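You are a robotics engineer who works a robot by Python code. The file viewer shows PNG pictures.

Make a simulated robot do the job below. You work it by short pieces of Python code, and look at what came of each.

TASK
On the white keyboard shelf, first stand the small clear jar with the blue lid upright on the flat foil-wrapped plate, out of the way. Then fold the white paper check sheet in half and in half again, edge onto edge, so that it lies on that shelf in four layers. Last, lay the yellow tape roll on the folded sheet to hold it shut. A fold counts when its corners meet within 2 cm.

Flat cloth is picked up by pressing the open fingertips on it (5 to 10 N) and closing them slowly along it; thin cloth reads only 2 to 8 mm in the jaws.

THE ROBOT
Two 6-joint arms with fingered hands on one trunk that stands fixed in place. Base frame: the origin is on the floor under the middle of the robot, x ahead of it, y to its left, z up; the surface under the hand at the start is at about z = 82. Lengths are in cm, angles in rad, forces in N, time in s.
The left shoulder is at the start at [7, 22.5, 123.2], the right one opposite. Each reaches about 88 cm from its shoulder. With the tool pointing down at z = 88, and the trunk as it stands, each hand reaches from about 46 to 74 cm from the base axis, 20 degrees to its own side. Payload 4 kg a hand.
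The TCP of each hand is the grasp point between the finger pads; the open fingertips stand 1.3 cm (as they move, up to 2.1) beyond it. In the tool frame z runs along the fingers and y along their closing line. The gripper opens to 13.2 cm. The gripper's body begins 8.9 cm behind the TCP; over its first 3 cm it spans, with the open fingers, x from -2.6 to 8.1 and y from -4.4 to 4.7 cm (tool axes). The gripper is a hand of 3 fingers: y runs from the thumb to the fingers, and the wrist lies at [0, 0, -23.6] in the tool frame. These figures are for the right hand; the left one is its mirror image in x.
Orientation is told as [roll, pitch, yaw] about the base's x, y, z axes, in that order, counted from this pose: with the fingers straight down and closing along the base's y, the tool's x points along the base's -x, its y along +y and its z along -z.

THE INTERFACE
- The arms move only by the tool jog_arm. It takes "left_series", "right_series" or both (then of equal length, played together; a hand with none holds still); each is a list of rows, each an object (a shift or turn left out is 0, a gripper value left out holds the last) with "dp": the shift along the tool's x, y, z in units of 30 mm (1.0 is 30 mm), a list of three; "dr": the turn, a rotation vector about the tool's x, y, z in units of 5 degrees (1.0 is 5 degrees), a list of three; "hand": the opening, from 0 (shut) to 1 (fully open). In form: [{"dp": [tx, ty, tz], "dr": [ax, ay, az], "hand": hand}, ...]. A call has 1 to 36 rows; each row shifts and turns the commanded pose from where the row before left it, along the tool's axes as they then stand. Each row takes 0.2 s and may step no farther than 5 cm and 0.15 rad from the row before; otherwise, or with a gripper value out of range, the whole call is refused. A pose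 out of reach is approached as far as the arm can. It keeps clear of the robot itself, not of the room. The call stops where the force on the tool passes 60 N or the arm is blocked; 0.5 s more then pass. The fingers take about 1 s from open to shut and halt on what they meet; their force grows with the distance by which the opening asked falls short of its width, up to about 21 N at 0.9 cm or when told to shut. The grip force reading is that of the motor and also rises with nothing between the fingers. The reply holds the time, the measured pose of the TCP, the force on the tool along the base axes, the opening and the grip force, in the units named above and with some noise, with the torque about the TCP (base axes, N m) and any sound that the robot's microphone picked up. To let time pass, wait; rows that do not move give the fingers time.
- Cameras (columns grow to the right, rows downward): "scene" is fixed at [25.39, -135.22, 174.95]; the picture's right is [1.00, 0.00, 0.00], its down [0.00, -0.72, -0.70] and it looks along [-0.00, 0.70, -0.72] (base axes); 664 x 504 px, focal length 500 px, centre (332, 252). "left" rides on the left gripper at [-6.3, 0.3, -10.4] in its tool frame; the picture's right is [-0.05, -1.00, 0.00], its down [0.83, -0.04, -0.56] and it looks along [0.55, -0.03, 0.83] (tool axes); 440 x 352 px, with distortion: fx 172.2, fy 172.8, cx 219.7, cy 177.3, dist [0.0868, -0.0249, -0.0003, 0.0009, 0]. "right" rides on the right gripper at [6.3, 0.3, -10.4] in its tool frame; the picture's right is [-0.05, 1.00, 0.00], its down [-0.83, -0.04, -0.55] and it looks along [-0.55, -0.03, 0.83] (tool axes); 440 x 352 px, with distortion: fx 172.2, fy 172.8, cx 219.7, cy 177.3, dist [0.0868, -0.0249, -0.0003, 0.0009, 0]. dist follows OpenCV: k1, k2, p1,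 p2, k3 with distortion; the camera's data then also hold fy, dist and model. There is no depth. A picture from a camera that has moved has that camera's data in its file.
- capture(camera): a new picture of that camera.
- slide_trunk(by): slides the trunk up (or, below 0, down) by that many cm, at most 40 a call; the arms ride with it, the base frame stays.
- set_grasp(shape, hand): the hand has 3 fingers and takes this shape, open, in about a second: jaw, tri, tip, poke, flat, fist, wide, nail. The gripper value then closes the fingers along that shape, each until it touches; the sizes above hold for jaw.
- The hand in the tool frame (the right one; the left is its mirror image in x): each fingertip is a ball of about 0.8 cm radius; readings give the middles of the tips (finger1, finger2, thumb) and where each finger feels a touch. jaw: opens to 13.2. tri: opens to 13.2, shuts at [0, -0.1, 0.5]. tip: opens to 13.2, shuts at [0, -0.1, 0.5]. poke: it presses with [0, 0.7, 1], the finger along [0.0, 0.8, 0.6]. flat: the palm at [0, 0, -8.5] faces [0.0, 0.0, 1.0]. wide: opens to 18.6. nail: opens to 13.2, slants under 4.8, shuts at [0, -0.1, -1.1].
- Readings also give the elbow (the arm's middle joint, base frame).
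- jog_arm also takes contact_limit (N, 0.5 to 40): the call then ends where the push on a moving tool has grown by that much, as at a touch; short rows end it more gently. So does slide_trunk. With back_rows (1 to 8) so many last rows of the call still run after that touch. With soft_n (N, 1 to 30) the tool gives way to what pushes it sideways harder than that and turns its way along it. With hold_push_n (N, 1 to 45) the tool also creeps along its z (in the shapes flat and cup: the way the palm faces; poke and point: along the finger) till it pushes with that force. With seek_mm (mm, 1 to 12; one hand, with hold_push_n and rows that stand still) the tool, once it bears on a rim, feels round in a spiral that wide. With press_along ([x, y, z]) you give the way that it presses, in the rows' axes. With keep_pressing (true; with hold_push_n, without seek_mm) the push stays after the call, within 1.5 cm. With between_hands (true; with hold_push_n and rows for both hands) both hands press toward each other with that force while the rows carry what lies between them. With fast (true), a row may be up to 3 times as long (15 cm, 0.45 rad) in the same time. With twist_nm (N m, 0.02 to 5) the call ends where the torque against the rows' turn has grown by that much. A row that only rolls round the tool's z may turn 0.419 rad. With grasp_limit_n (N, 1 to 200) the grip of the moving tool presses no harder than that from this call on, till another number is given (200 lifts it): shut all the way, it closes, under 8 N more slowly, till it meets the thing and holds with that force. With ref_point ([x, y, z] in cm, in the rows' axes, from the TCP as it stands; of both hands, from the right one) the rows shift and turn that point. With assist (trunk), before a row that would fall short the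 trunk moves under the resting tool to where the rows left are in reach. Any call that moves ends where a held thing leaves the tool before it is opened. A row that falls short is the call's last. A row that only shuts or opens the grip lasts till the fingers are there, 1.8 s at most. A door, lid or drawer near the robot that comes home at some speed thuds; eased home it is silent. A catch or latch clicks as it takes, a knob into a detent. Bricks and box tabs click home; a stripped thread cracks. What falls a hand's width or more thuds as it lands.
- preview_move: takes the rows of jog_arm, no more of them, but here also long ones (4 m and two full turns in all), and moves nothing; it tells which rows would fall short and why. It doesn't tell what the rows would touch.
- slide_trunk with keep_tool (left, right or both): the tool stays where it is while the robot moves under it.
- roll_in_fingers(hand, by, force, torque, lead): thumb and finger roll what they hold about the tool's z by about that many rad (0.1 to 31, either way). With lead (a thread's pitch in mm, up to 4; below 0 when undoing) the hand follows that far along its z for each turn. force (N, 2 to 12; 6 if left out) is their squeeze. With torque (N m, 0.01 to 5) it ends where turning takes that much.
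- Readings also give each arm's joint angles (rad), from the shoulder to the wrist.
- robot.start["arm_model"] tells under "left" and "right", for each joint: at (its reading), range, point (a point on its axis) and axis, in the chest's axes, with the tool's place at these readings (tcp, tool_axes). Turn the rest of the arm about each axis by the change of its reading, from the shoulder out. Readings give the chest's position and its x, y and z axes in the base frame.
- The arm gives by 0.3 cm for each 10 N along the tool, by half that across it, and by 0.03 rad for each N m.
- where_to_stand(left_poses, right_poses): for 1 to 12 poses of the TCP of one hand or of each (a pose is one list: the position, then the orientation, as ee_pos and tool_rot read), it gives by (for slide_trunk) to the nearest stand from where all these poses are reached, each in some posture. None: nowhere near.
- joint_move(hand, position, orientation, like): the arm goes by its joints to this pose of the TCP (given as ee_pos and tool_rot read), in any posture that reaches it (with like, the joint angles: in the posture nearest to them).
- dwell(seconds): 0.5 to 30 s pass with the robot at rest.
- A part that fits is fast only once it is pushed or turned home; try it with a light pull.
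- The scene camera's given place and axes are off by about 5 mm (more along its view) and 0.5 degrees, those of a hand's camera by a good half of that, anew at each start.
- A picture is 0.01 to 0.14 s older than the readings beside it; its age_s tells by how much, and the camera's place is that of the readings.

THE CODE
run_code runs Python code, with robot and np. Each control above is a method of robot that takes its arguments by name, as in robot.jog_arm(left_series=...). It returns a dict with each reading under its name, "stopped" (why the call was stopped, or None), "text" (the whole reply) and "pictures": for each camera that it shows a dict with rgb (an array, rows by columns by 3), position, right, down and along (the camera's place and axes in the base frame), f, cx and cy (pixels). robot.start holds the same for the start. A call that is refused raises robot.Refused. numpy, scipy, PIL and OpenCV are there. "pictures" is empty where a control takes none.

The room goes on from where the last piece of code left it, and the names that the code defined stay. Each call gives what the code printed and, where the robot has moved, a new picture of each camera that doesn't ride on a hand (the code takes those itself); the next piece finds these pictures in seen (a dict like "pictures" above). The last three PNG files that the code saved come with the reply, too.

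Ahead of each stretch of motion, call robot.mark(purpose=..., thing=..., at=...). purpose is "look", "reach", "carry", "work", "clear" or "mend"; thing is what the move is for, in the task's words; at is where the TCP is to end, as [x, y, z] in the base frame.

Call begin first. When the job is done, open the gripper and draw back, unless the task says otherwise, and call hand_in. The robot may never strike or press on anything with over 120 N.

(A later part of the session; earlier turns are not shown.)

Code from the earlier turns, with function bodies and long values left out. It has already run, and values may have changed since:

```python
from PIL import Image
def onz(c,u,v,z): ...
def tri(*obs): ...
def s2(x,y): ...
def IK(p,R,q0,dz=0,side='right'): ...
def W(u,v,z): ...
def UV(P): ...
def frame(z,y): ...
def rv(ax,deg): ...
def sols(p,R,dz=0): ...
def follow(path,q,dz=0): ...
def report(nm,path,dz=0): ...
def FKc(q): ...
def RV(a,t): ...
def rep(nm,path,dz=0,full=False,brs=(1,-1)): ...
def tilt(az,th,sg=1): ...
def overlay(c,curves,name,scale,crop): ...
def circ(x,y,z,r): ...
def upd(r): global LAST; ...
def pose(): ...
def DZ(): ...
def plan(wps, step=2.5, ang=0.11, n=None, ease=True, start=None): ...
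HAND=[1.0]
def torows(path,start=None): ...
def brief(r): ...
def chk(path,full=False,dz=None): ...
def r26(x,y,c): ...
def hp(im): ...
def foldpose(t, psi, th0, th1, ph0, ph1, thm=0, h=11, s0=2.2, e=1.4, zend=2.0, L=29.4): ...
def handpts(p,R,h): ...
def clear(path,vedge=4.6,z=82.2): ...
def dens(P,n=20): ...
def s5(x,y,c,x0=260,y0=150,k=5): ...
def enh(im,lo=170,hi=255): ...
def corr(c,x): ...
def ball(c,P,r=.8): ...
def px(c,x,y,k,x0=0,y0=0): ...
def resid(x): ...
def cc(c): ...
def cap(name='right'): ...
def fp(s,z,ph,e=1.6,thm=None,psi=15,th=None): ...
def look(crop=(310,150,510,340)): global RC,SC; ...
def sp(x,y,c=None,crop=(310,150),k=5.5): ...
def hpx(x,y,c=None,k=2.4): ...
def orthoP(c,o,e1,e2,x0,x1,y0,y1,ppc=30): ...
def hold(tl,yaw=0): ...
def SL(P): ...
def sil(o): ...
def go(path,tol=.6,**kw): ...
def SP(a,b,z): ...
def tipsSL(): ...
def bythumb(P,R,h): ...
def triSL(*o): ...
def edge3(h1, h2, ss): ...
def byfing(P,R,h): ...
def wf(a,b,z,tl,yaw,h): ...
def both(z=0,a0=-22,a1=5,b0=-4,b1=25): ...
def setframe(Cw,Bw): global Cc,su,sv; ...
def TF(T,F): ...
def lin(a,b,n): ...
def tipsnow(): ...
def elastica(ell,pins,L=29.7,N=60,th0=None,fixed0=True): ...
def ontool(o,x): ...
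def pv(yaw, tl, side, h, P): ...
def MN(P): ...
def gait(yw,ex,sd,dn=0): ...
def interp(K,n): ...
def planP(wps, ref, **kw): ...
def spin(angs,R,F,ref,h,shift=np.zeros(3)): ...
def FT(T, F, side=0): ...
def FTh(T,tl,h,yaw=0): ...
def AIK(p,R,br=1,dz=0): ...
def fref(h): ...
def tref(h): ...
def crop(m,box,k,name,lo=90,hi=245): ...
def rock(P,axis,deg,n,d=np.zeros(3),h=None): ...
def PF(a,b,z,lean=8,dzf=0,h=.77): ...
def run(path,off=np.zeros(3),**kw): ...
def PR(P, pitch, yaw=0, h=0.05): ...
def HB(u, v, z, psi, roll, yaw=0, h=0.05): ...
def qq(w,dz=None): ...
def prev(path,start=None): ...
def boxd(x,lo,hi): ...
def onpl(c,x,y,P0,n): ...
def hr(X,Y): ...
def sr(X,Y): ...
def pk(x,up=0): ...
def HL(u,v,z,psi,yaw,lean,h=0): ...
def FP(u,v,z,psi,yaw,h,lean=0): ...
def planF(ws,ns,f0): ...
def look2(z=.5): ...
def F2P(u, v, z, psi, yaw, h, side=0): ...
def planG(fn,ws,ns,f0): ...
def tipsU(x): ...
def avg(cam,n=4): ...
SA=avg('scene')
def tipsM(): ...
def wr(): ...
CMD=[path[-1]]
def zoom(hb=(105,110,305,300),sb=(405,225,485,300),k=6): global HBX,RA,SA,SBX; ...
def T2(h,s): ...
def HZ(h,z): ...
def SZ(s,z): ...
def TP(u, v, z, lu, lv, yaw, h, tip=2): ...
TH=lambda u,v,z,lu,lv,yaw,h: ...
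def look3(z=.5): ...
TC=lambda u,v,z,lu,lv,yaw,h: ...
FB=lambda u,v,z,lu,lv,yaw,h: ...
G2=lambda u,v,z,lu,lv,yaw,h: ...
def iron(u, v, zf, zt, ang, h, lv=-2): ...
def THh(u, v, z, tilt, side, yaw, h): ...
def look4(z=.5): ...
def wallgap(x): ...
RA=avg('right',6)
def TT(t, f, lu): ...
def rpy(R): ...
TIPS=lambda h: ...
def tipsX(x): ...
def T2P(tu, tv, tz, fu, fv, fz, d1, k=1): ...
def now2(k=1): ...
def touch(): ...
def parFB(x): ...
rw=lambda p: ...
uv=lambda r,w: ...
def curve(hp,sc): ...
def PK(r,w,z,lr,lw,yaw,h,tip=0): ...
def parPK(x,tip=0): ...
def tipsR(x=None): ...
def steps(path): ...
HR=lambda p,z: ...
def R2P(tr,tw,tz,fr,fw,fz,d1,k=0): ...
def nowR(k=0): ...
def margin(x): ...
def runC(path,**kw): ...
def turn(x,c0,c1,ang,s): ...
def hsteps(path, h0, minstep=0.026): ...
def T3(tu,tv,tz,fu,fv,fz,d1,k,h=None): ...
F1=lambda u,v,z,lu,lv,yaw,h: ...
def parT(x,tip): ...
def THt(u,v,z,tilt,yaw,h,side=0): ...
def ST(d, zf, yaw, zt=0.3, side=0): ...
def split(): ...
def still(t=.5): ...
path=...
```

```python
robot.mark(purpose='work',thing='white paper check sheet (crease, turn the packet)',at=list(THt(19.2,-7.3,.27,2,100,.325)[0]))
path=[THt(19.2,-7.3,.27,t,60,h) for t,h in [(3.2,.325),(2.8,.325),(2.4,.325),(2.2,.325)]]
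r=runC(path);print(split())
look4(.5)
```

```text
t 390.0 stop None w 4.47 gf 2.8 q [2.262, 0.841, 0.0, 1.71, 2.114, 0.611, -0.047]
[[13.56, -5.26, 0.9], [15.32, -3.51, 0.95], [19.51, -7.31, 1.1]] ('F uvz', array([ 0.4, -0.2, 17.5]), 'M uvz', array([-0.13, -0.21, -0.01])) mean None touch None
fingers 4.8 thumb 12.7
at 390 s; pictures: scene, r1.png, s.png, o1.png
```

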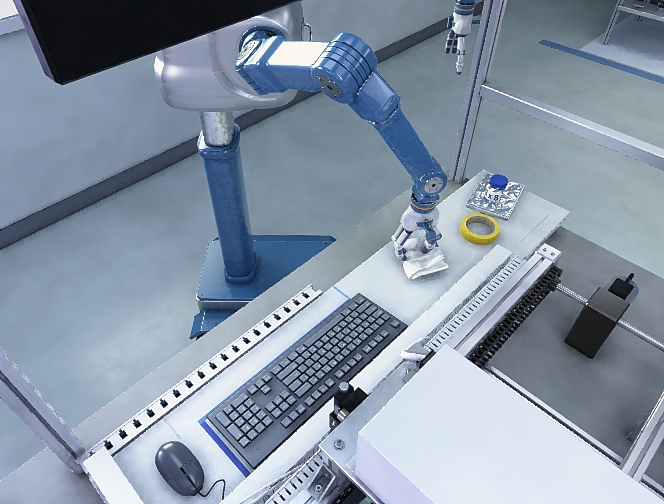

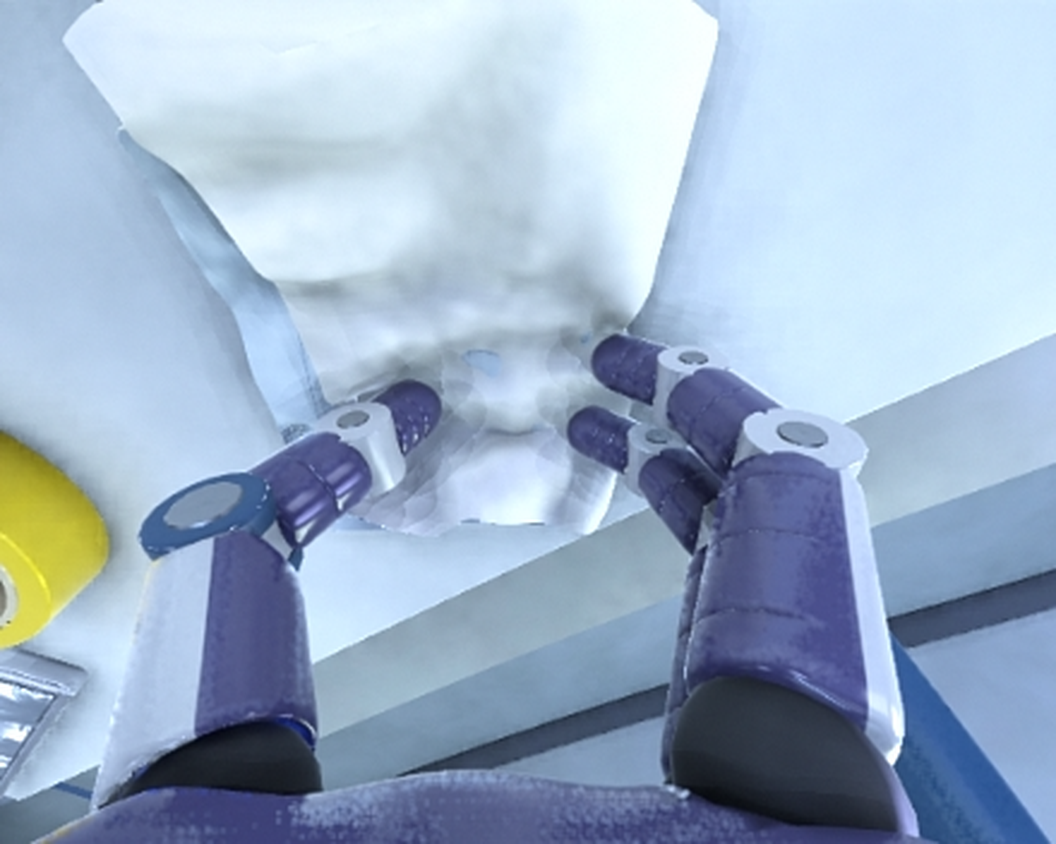

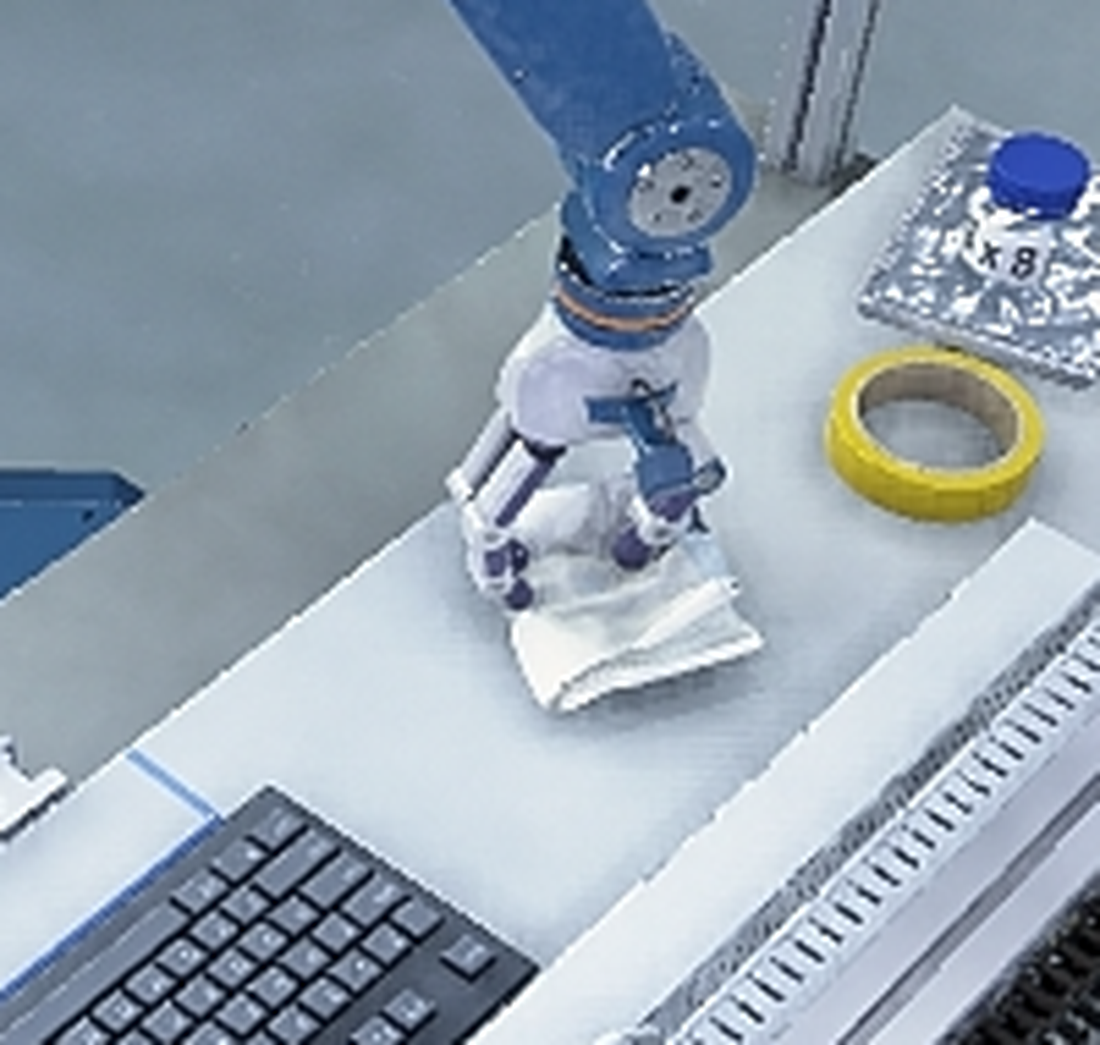

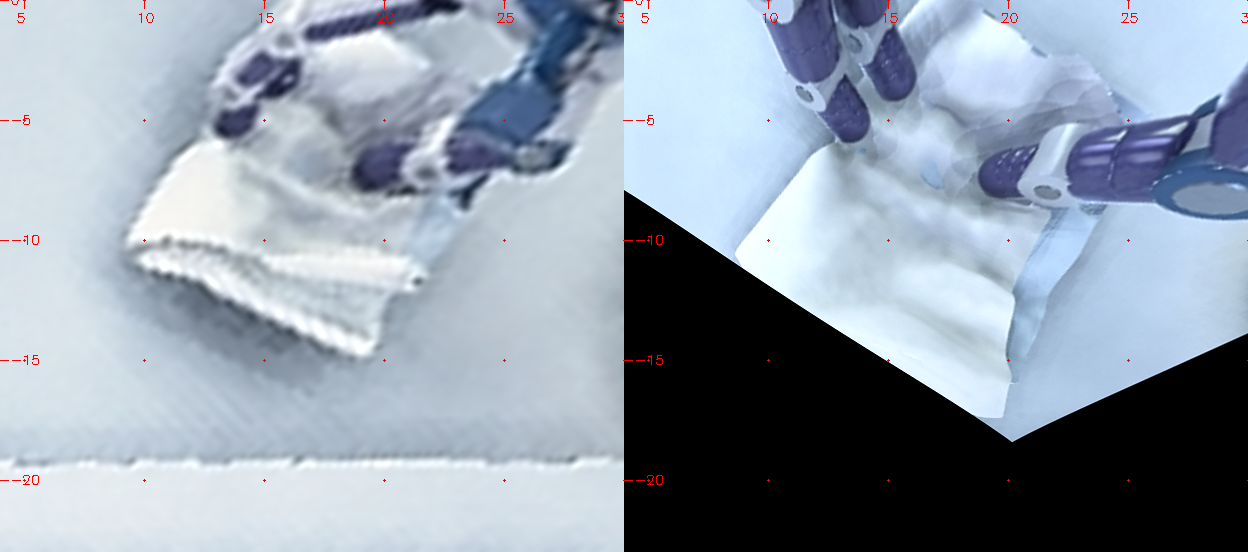

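```python
T=tipsX(CMD[0]);print(T.round(2));m=T[:2].mean(0)
def FT(tilt,z,yaw=60,h=.325):
    a=np.radians(yaw);d=np.array([-np.sin(a),np.cos(a)]);l=-tilt*d
    return TP(m[0],m[1],z,l[0],l[1],yaw,h,3)
print([(t,margin(FT(t,.45))[0],tipsX(FT(t,.45))[2].round(1).tolist()) for t in (2.2,-5,-10,-15,-20,-25)])
```

```text
[[13.39 -5.35  0.4 ]
 [14.61 -3.24  0.4 ]
 [19.2  -7.3   0.27]]
[(2.2, 0.71, [19.2, -7.3, 0.3]), (-5, 0.61, [19.2, -7.3, 1.1]), (-10, 0.51, [19.1, -7.2, 1.6]), (-15, -0.0, [19.0, -7.2, 2.1]), (-20, -0.08, [18.9, -7.1, 2.6]), (-25, -0.14, [18.7, -7.0, 3.1])]
at 390 s; pictures: none, as the robot has not moved
```

```python
path=[FT(t,z) for t,z in [(1,.41),(-.5,.42),(-2,.43),(-4,.44),(-6.5,.45),(-9,.45),(-11,.45),(-11,.45),(-11,.45)]]
print([margin(x)[0] for x in path])
robot.mark(purpose='work',thing='white paper check sheet (press the crease)',at=list(path[-1][0]))
r=runC(path);print(split())
look4(.5)
```

```text
[0.7, 0.68, 0.65, 0.62, 0.58, 0.53, 0.48, 0.48, 0.48]
SHORT []
t 392.2 stop stopped in row 8 (right hand): the held thing left the tool; the commanded pose is now the measured one w 4.33 gf 0.0 q [2.442, 1.131, 0.0, 1.84, 1.705, 0.614, 0.133]
[[13.48, -5.58, 0.86], [15.05, -3.59, 0.97], [19.4, -7.45, 1.95]] ('F uvz', array([-0.4, -1.1,  6.5]), 'M uvz', array([ 0.05,  0.19, -0.01])) mean None touch None
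fingers 6.6 thumb -0.1
at 392 s; pictures: scene, r1.png, s.png, o1.png
```

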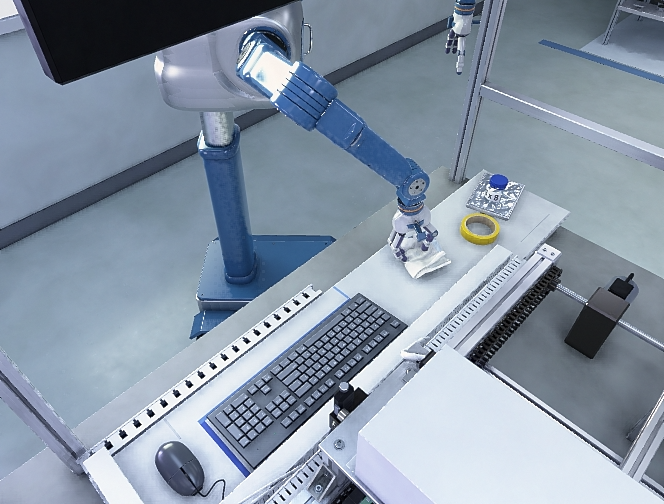

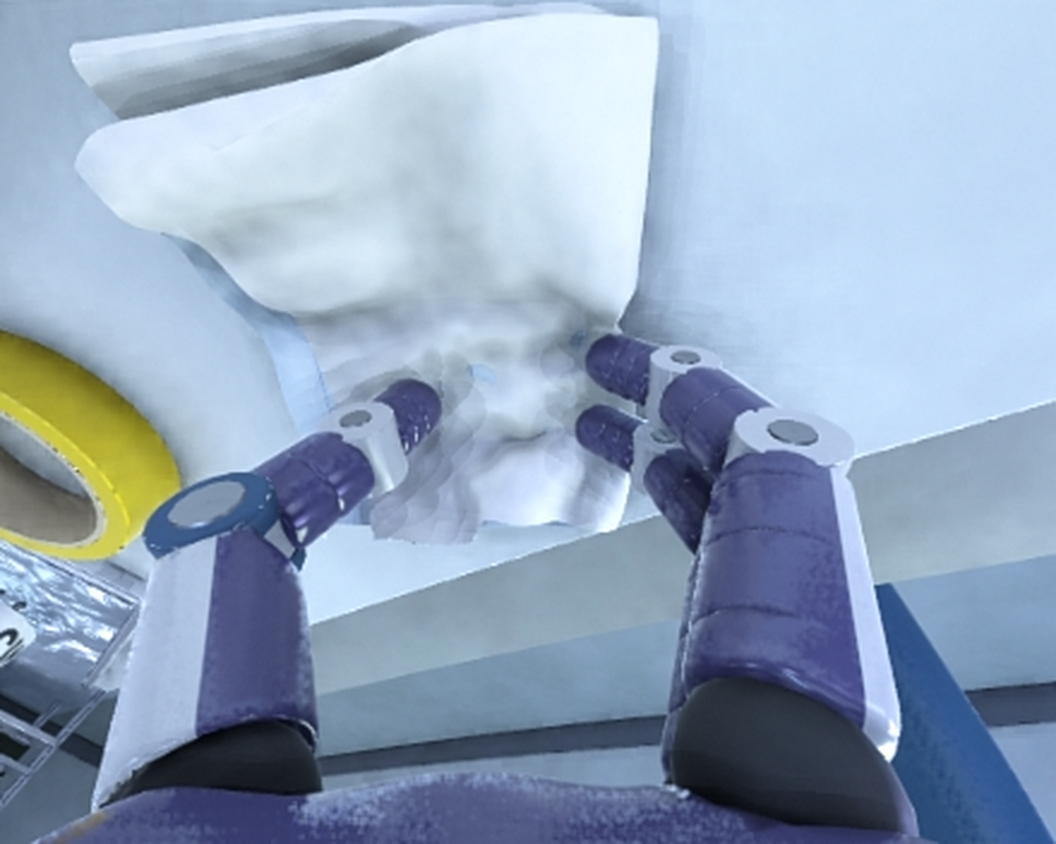

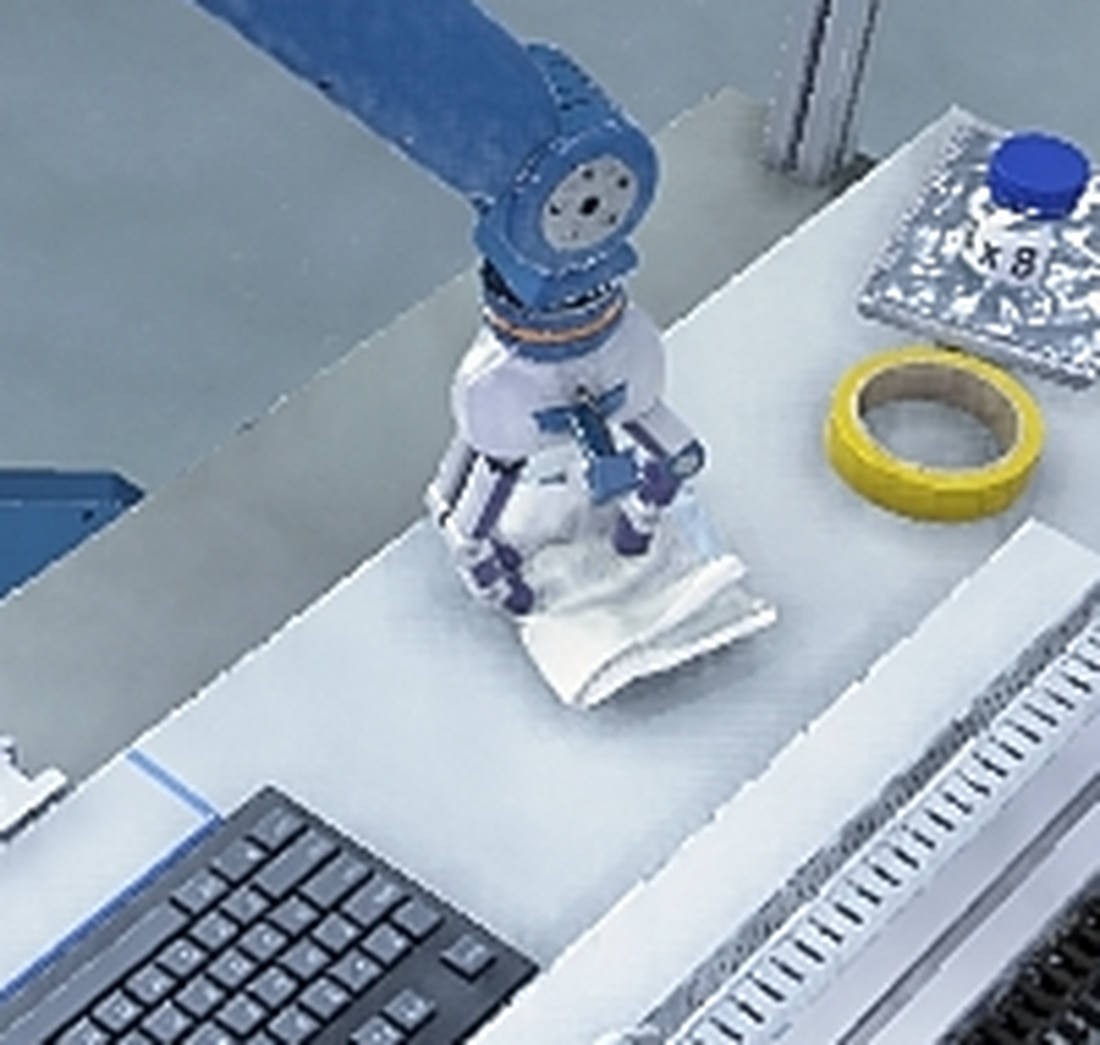

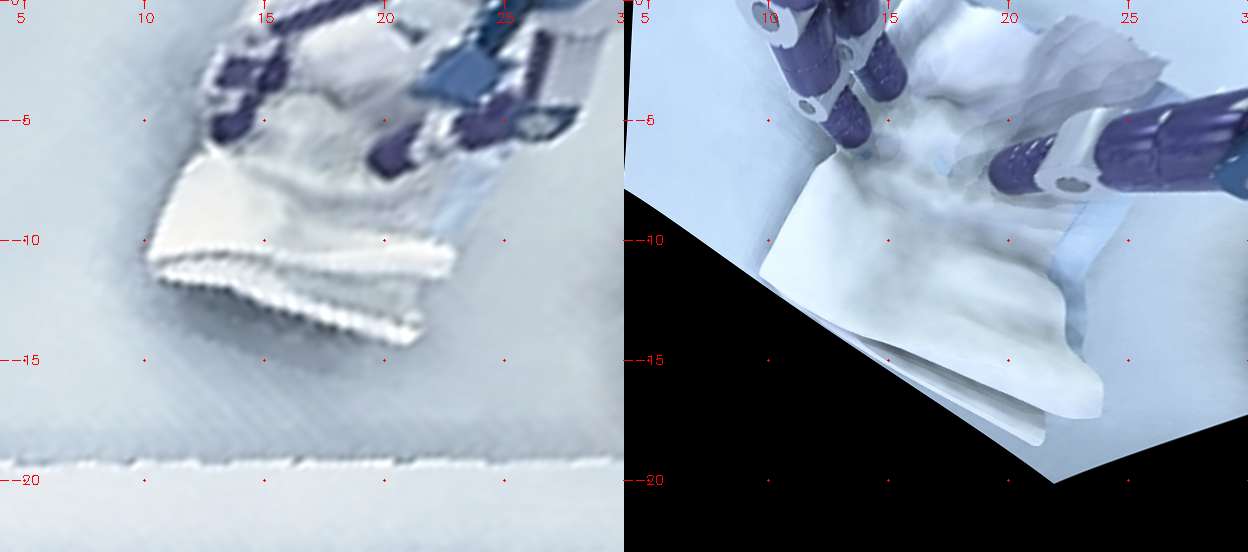

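```python
p0,R0,h0=CMD[0];h0=HAND[0];print(h0,tipsX(CMD[0]).round(2))
path=[(p0+np.array([0,0,dz]),R0,h0) for dz in (.1,.25,.45,.7,1.0,1.4,1.9,2.5,3.2,4.0,4.7,5.2)]
robot.mark(purpose='clear',thing='white paper check sheet',at=list(path[-1][0]))
r=runC(path)
look4(.5)
```

```text
0.325 [[13.66 -5.66  0.91]
 [14.88 -3.54  0.85]
 [19.42 -7.53  1.89]]
t 395.9 stop None w 4.25 gf 0.1 q [2.731, 1.346, 0.0, 1.904, 1.59, 0.939, 0.124]
[[13.55, -5.52, 6.0], [14.67, -3.43, 5.89], [19.27, -7.26, 7.03]] ('F uvz', array([ 0.1, -0.3,  0.6]), 'M uvz', array([-0.01,  0.01, -0.01])) mean None touch None
at 396 s; pictures: scene, r1.png, s.png, o1.png
```

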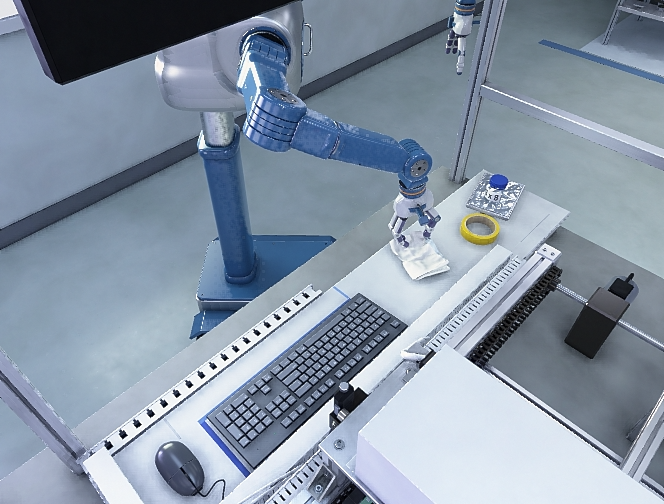

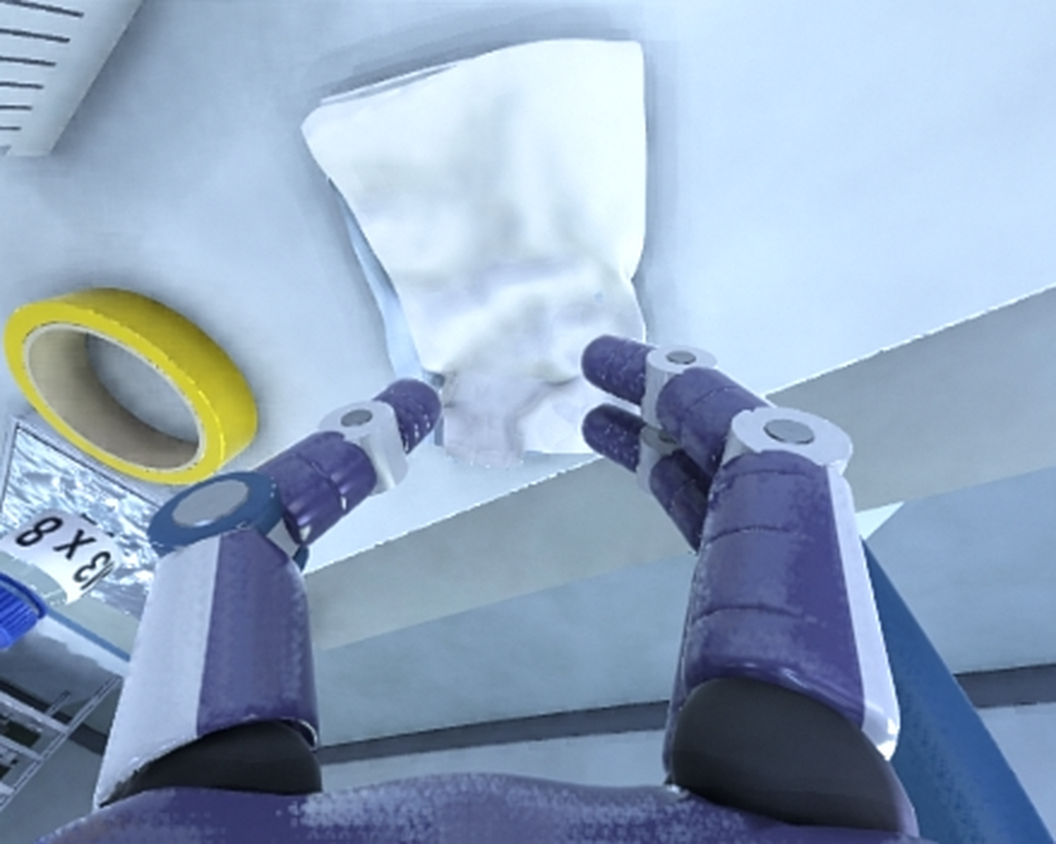

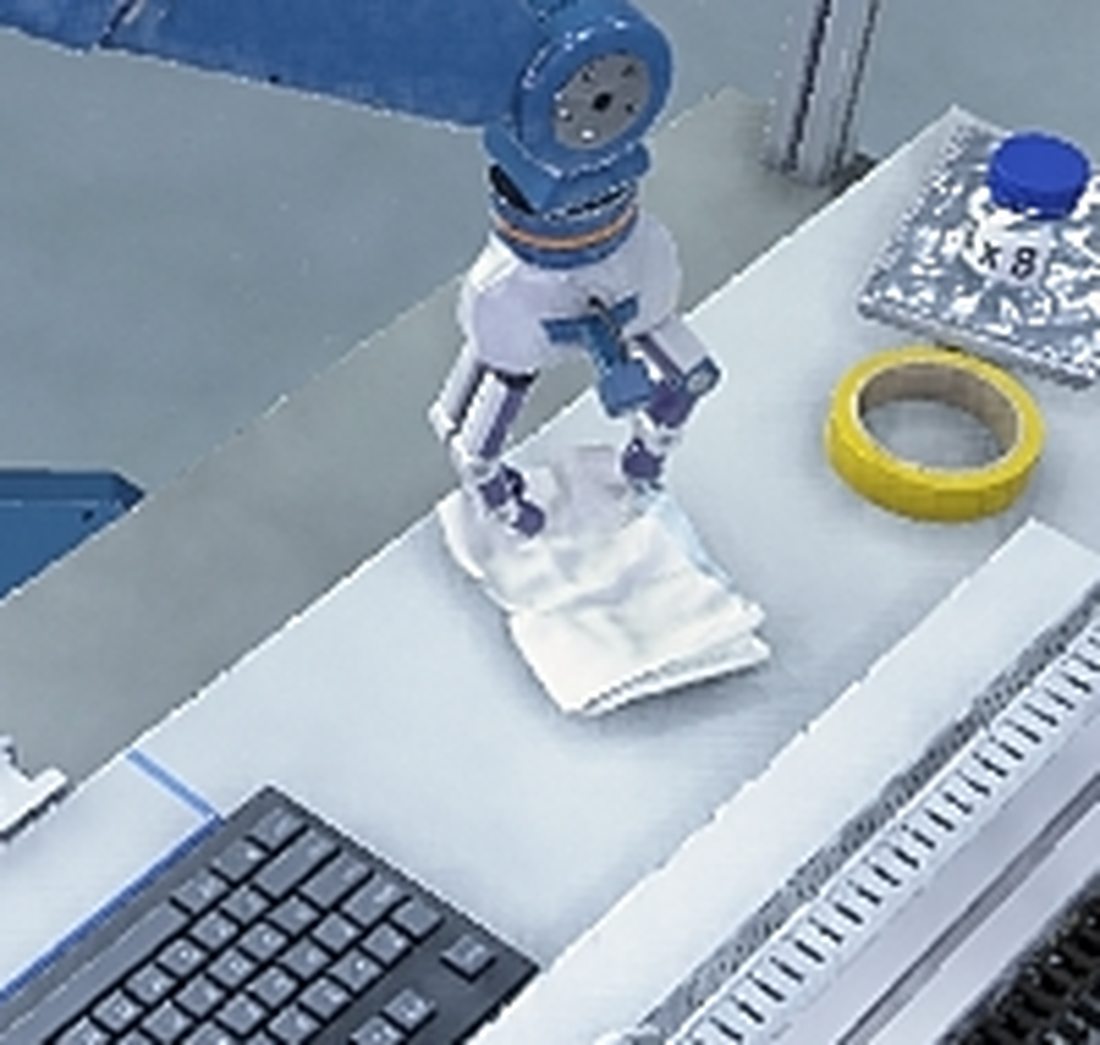

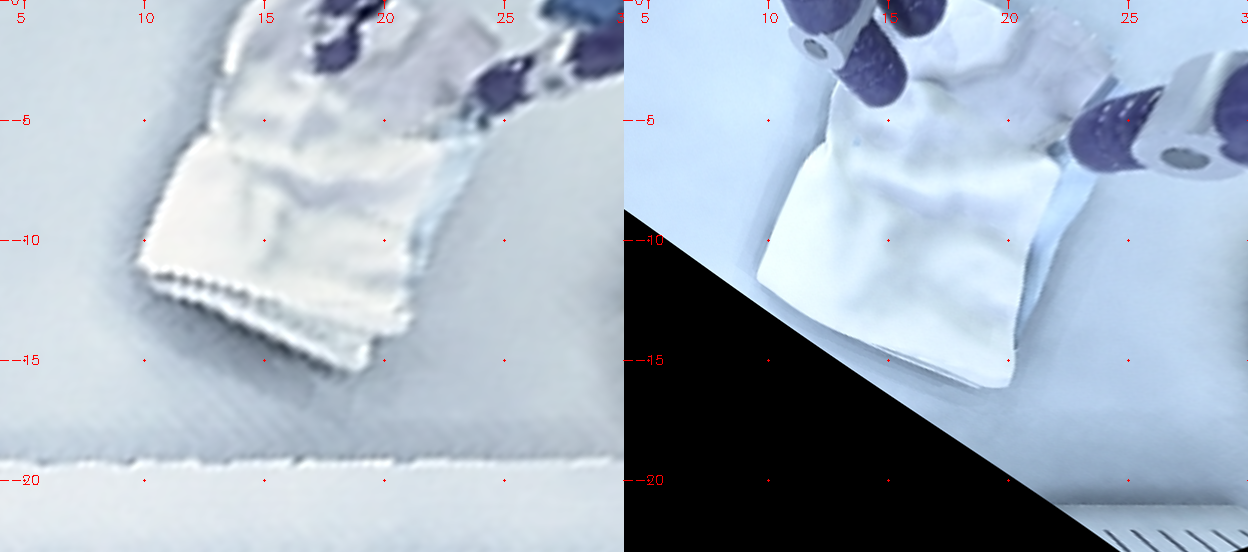

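```python
zoom((150,120,280,210),(388,226,458,286),9)
crop(RA['m'],(150,120,280,210),9,'c1.png',120,240)
crop(SA['m'],(388,226,458,286),13,'c2.png',140,255)
```

```text
at 396 s; pictures: c1.png, c2.png
```

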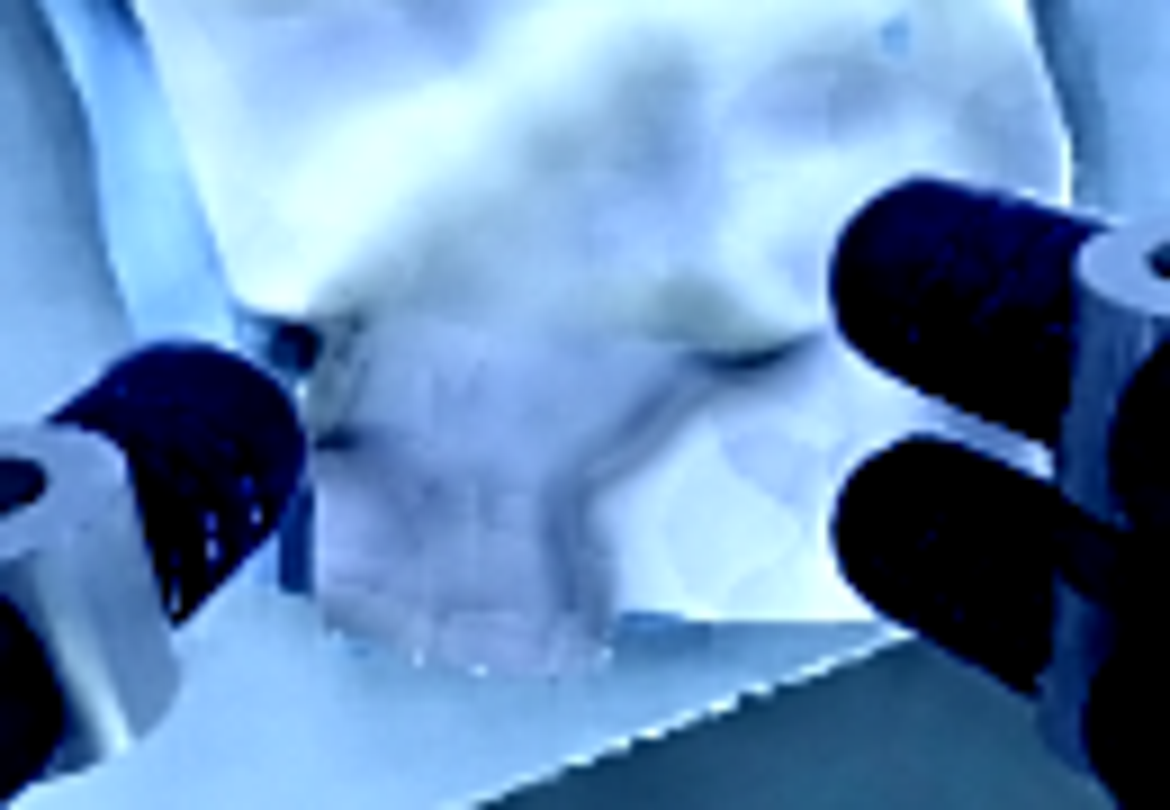

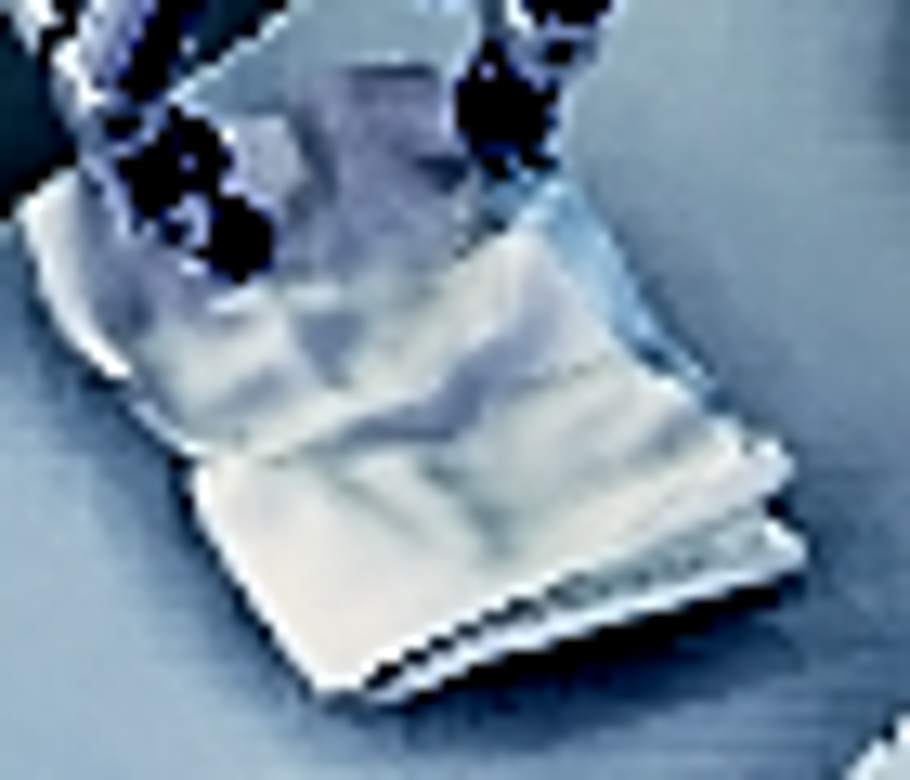

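```python
f0=parFB(CMD[0]); print(np.round(f0,2))
path=planG(FB,[(21,-2,7.2,0,3,72,.5),(26.5,2.5,5.5,3,0,85,.85)],[4,5],f0)
print(steps(path),min(margin(x)[0] for x in path),[round(tipsX(x)[:,2].min(),1) for x in path])
robot.mark(purpose='look',thing='corners of the folded check sheet',at=list(path[-1][0]))
r=runC(path)
look4(.5)
```

```text
[16.74 -5.99  7.04 -6.96  5.49 60.3   0.32]
0.067 0.35 [np.float64(6.2), np.float64(6.3), np.float64(6.5), np.float64(6.6), np.float64(6.6), np.float64(6.3), np.float64(5.9), np.float64(5.3), np.float64(4.7)]
t 398.8 stop None w 11.13 gf 0.0 q [2.344, 0.44, 0.0, 1.953, 2.335, 0.471, -0.271]
[[19.81, 2.3, 5.24], [19.88, 4.65, 5.38], [32.63, 2.27, 4.91]] ('F uvz', array([ 0.4,  0.3, -0.9]), 'M uvz', array([ 0.01, -0.02,  0.02])) mean None touch None
at 399 s; pictures: scene, r1.png, s.png, o1.png
```

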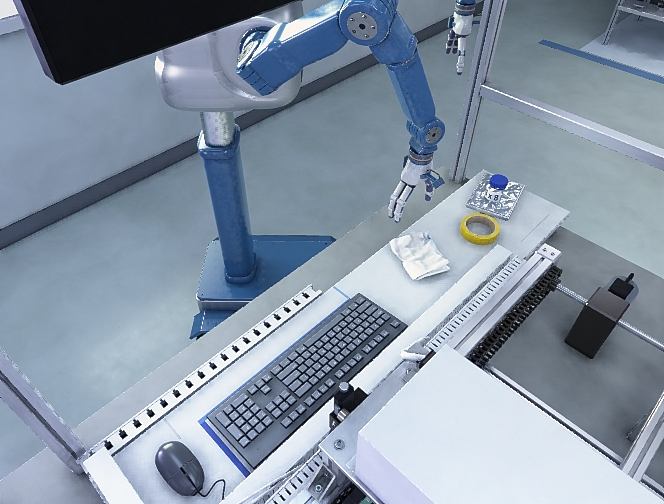

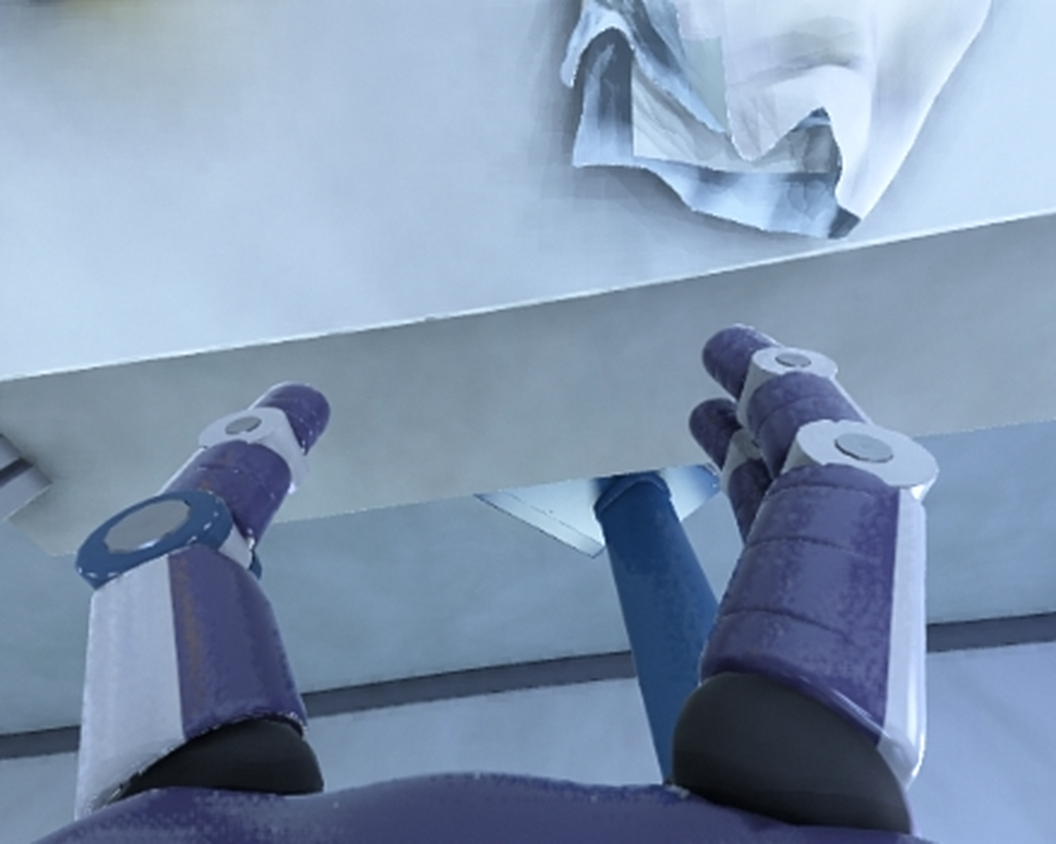

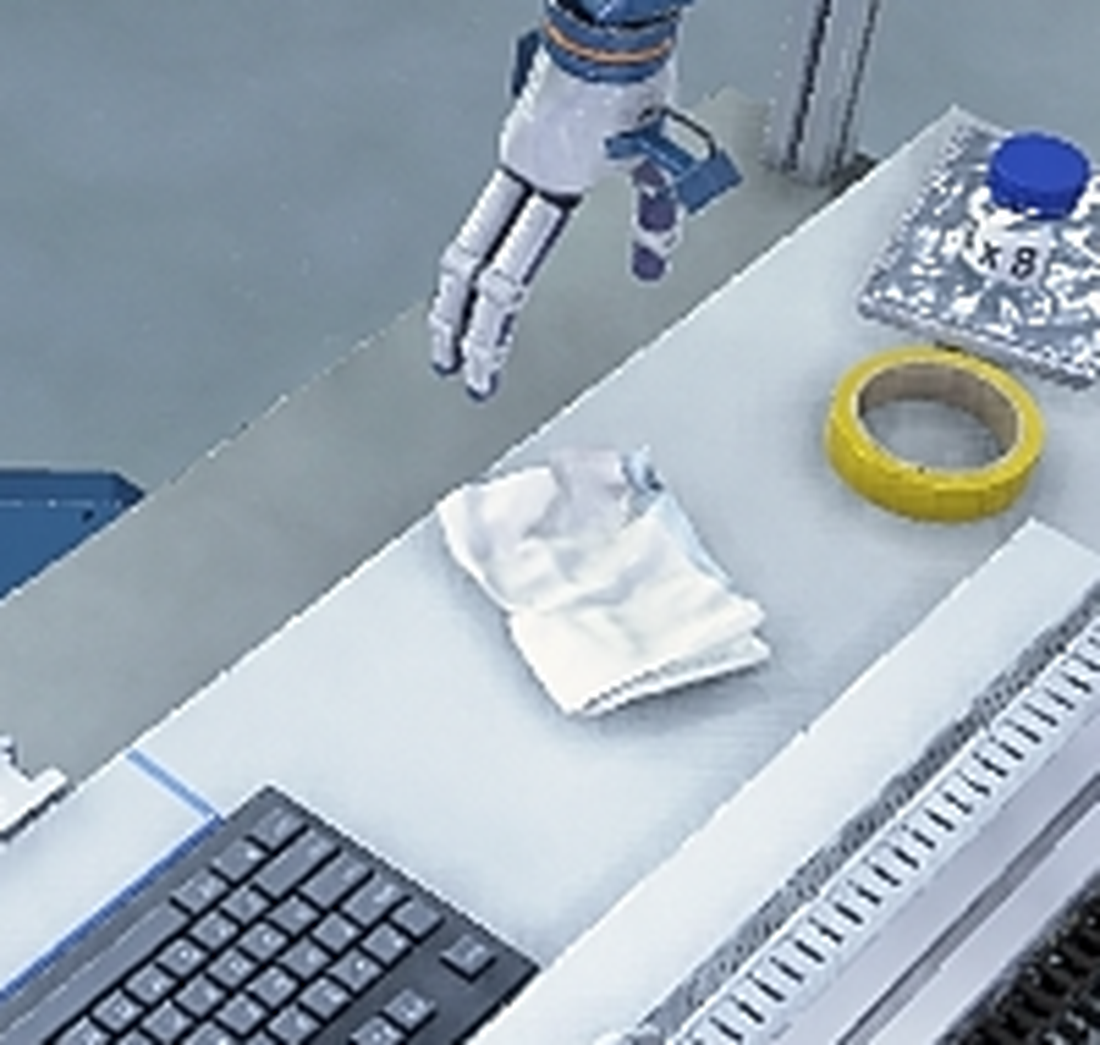

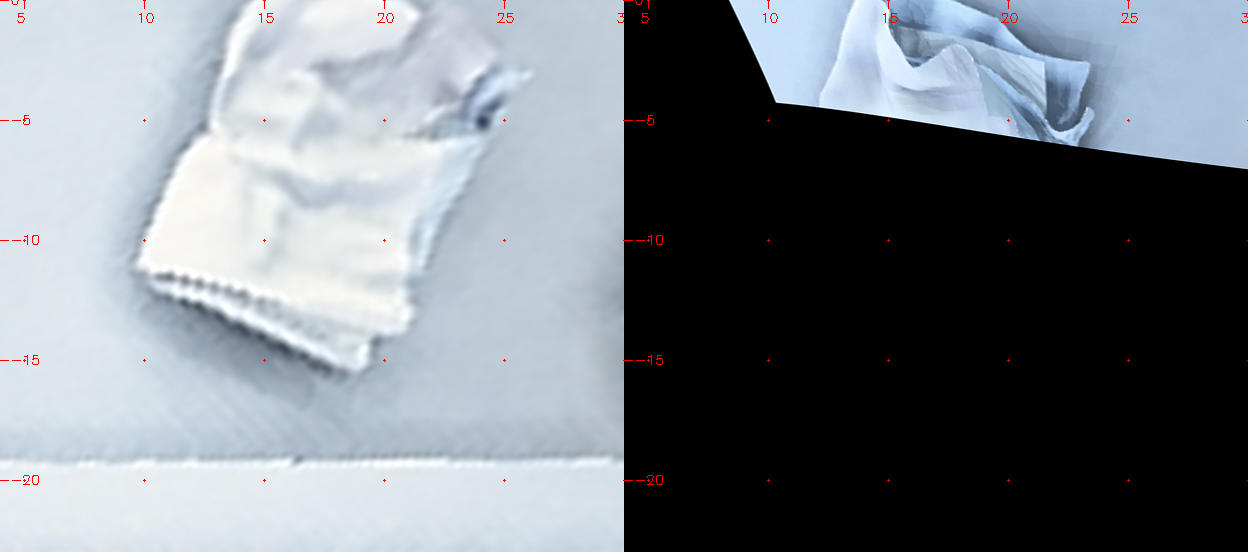

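```python
SAprev,RAprev,HBXprev=SA,RA,HBX
zoom((220,0,380,110),(388,222,448,262),7)
crop(RA['m'],(220,0,380,110),7,'c1.png',70,250)
crop(SA['m'],(388,222,448,262),13,'c2.png',140,255)
print(UV(np.array(RA['position']))-[0,0,82.15])
```

```text
[25.21 -3.47 16.16]
at 399 s; pictures: c1.png, c2.png
```

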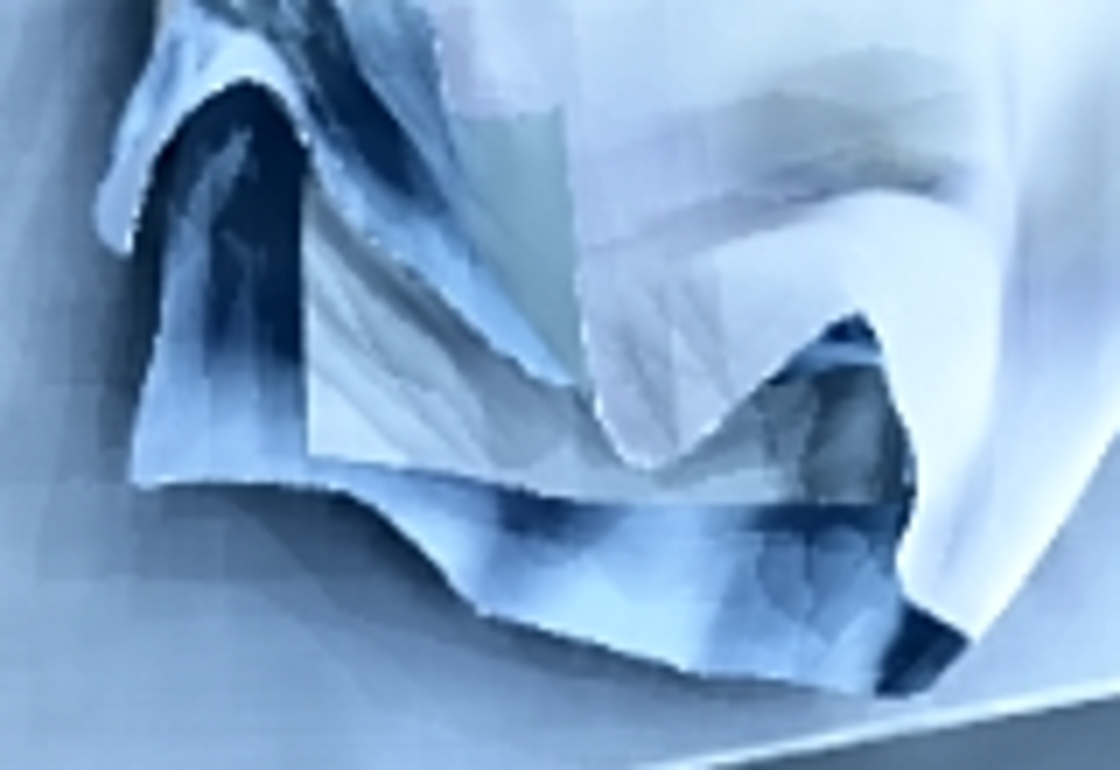

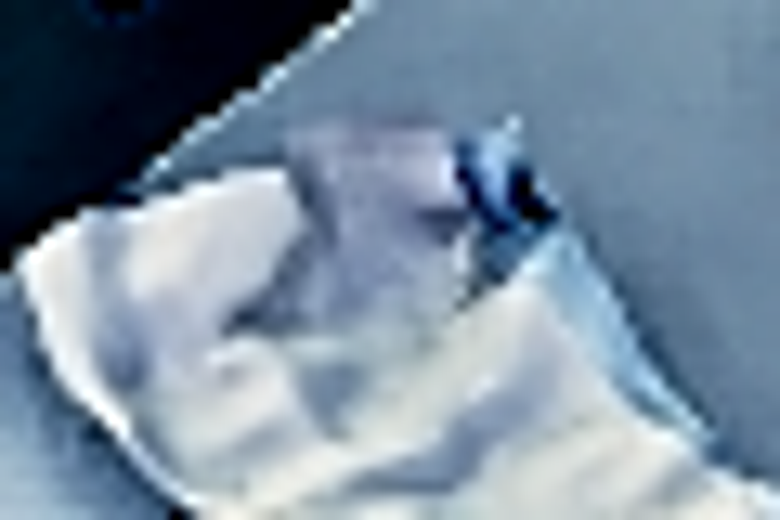

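```python
def Tp(hp,s):
    P,e=tri(px(RAprev,hp[0],hp[1],HBXprev[2],HBXprev[0],HBXprev[1]),px(SA,s[0],s[1],SBX[2],SBX[0],SBX[1]));return P,e
import cv2
def proj(c,P):
    X=np.array([(P-np.array(c['position']))@np.array(c[k]) for k in ('right','down','along')])
    x,y=X[:2]/X[2]
    if 'dist' in c:
        k1,k2,p1,p2,k3=c['dist'];r2=x*x+y*y;g=1+k1*r2+k2*r2*r2
        x,y=x*g+2*p1*x*y+p2*(r2+2*x*x),y*g+p1*(r2+2*y*y)+2*p2*x*y
    return np.array([c['f']*x+c['cx'],c.get('fy',c['f'])*y+c['cy']])
def zp(c,P,bx): return ((proj(c,P)-bx[:2]+.5)*bx[2]).round()
for hp,s in [((325,620),(450,130)),((600,665),(290,130)),((470,668),(360,125)),((315,440),(455,210))]:
    P,e=Tp(hp,s);print((UV(P)-[0,0,82.15]).round(1),e,zp(RA,P,np.array(HBX)))
print('Dp',T2((125,255),(512,120)))
for n,h in [('A',(135,487)),('Ap',(308,455)),('Dp',(125,255)),('fold',(925,690))]:
    print(n,[(z,HZ(h,z).tolist(),zp(RAprev,W(*HZ(h,z),82.15+z),np.array(HBXprev)).tolist(),zp(SA,W(*HZ(h,z),82.15+z),np.array(SBX)).tolist()) for z in (0,.5,1,2,3)])
```

```text
[22.  -4.   3.6] [0.04, 0.04] [344. 249.]
[18.8 -2.5  4.6] [0.11, 0.11] [792. 402.]
[20.6 -2.8  3.9] [0.01, 0.01] [524. 399.]
[19.8 -6.   4.3] [0.23, 0.23] [ 731. -252.]
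Dp (array([23.6, -4.3,  2.9]), 0.07)
A [(0, [23.3, -2.5], [399.0, 581.0], [408.0, 189.0]), (0.5, [23.3, -2.6], [385.0, 597.0], [415.0, 174.0]), (1, [23.4, -2.6], [368.0, 621.0], [421.0, 154.0]), (2, [23.5, -2.7], [335.0, 663.0], [434.0, 118.0]), (3, [23.6, -2.7], [303.0, 715.0], [443.0, 80.0])]
Ap [(0, [21.4, -2.5], [506.0, 531.0], [350.0, 235.0]), (0.5, [21.5, -2.6], [487.0, 549.0], [360.0, 217.0]), (1, [21.6, -2.6], [472.0, 572.0], [366.0, 197.0]), (2, [21.9, -2.6], [434.0, 626.0], [381.0, 154.0]), (3, [22.1, -2.7], [395.0, 675.0], [397.0, 116.0])]
Dp [(0, [23.2, -4.5], [318.0, 471.0], [483.0, 239.0]), (0.5, [23.3, -4.4], [305.0, 499.0], [485.0, 217.0]), (1, [23.4, -4.4], [286.0, 522.0], [491.0, 197.0]), (2, [23.5, -4.3], [258.0, 573.0], [497.0, 156.0]), (3, [23.6, -4.3], [222.0, 623.0], [507.0, 118.0])]
fold [(0, [14.0, 1.1], [1135.0, 524.0], [-21.0, 329.0]), (0.5, [14.3, 1.0], [1113.0, 549.0], [-5.0, 306.0]), (1, [14.7, 0.8], [1078.0, 572.0], [17.0, 284.0]), (2, [15.4, 0.6], [1020.0, 630.0], [52.0, 236.0]), (3, [16.1, 0.3], [954.0, 685.0], [90.0, 190.0])]
at 399 s; pictures: none, as the robot has not moved
```

```python
from PIL import ImageDraw
zoom((220,0,380,110),(388,222,448,262),7)
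crop(RA['m'],(220,0,380,110),7,'c1.png',110,255)
im=Image.open('c1.png');d=ImageDraw.Draw(im)
print(UV(np.array(RAprev['position']))-[0,0,82.15])
for hp,col in [((325,620),'red'),((470,668),'green'),((600,665),'orange'),((315,440),'magenta'),((290,595),'black'),((620,622),'blue')]:
    for z in (0,1,2,3,4,5,6):
        P=onz(*px(RAprev,hp[0],hp[1],HBXprev[2],HBXprev[0],HBXprev[1]),82.15+z);q=zp(RA,P,np.array(HBX));d.ellipse([q[0]-3,q[1]-3,q[0]+3,q[1]+3],fill=col);d.text((q[0]+5,q[1]),str(z),fill=col)
im.save('c1.png')
```

```text
[11.14 -9.95 17.22]
at 399 s; pictures: c2.png, c1.png
```

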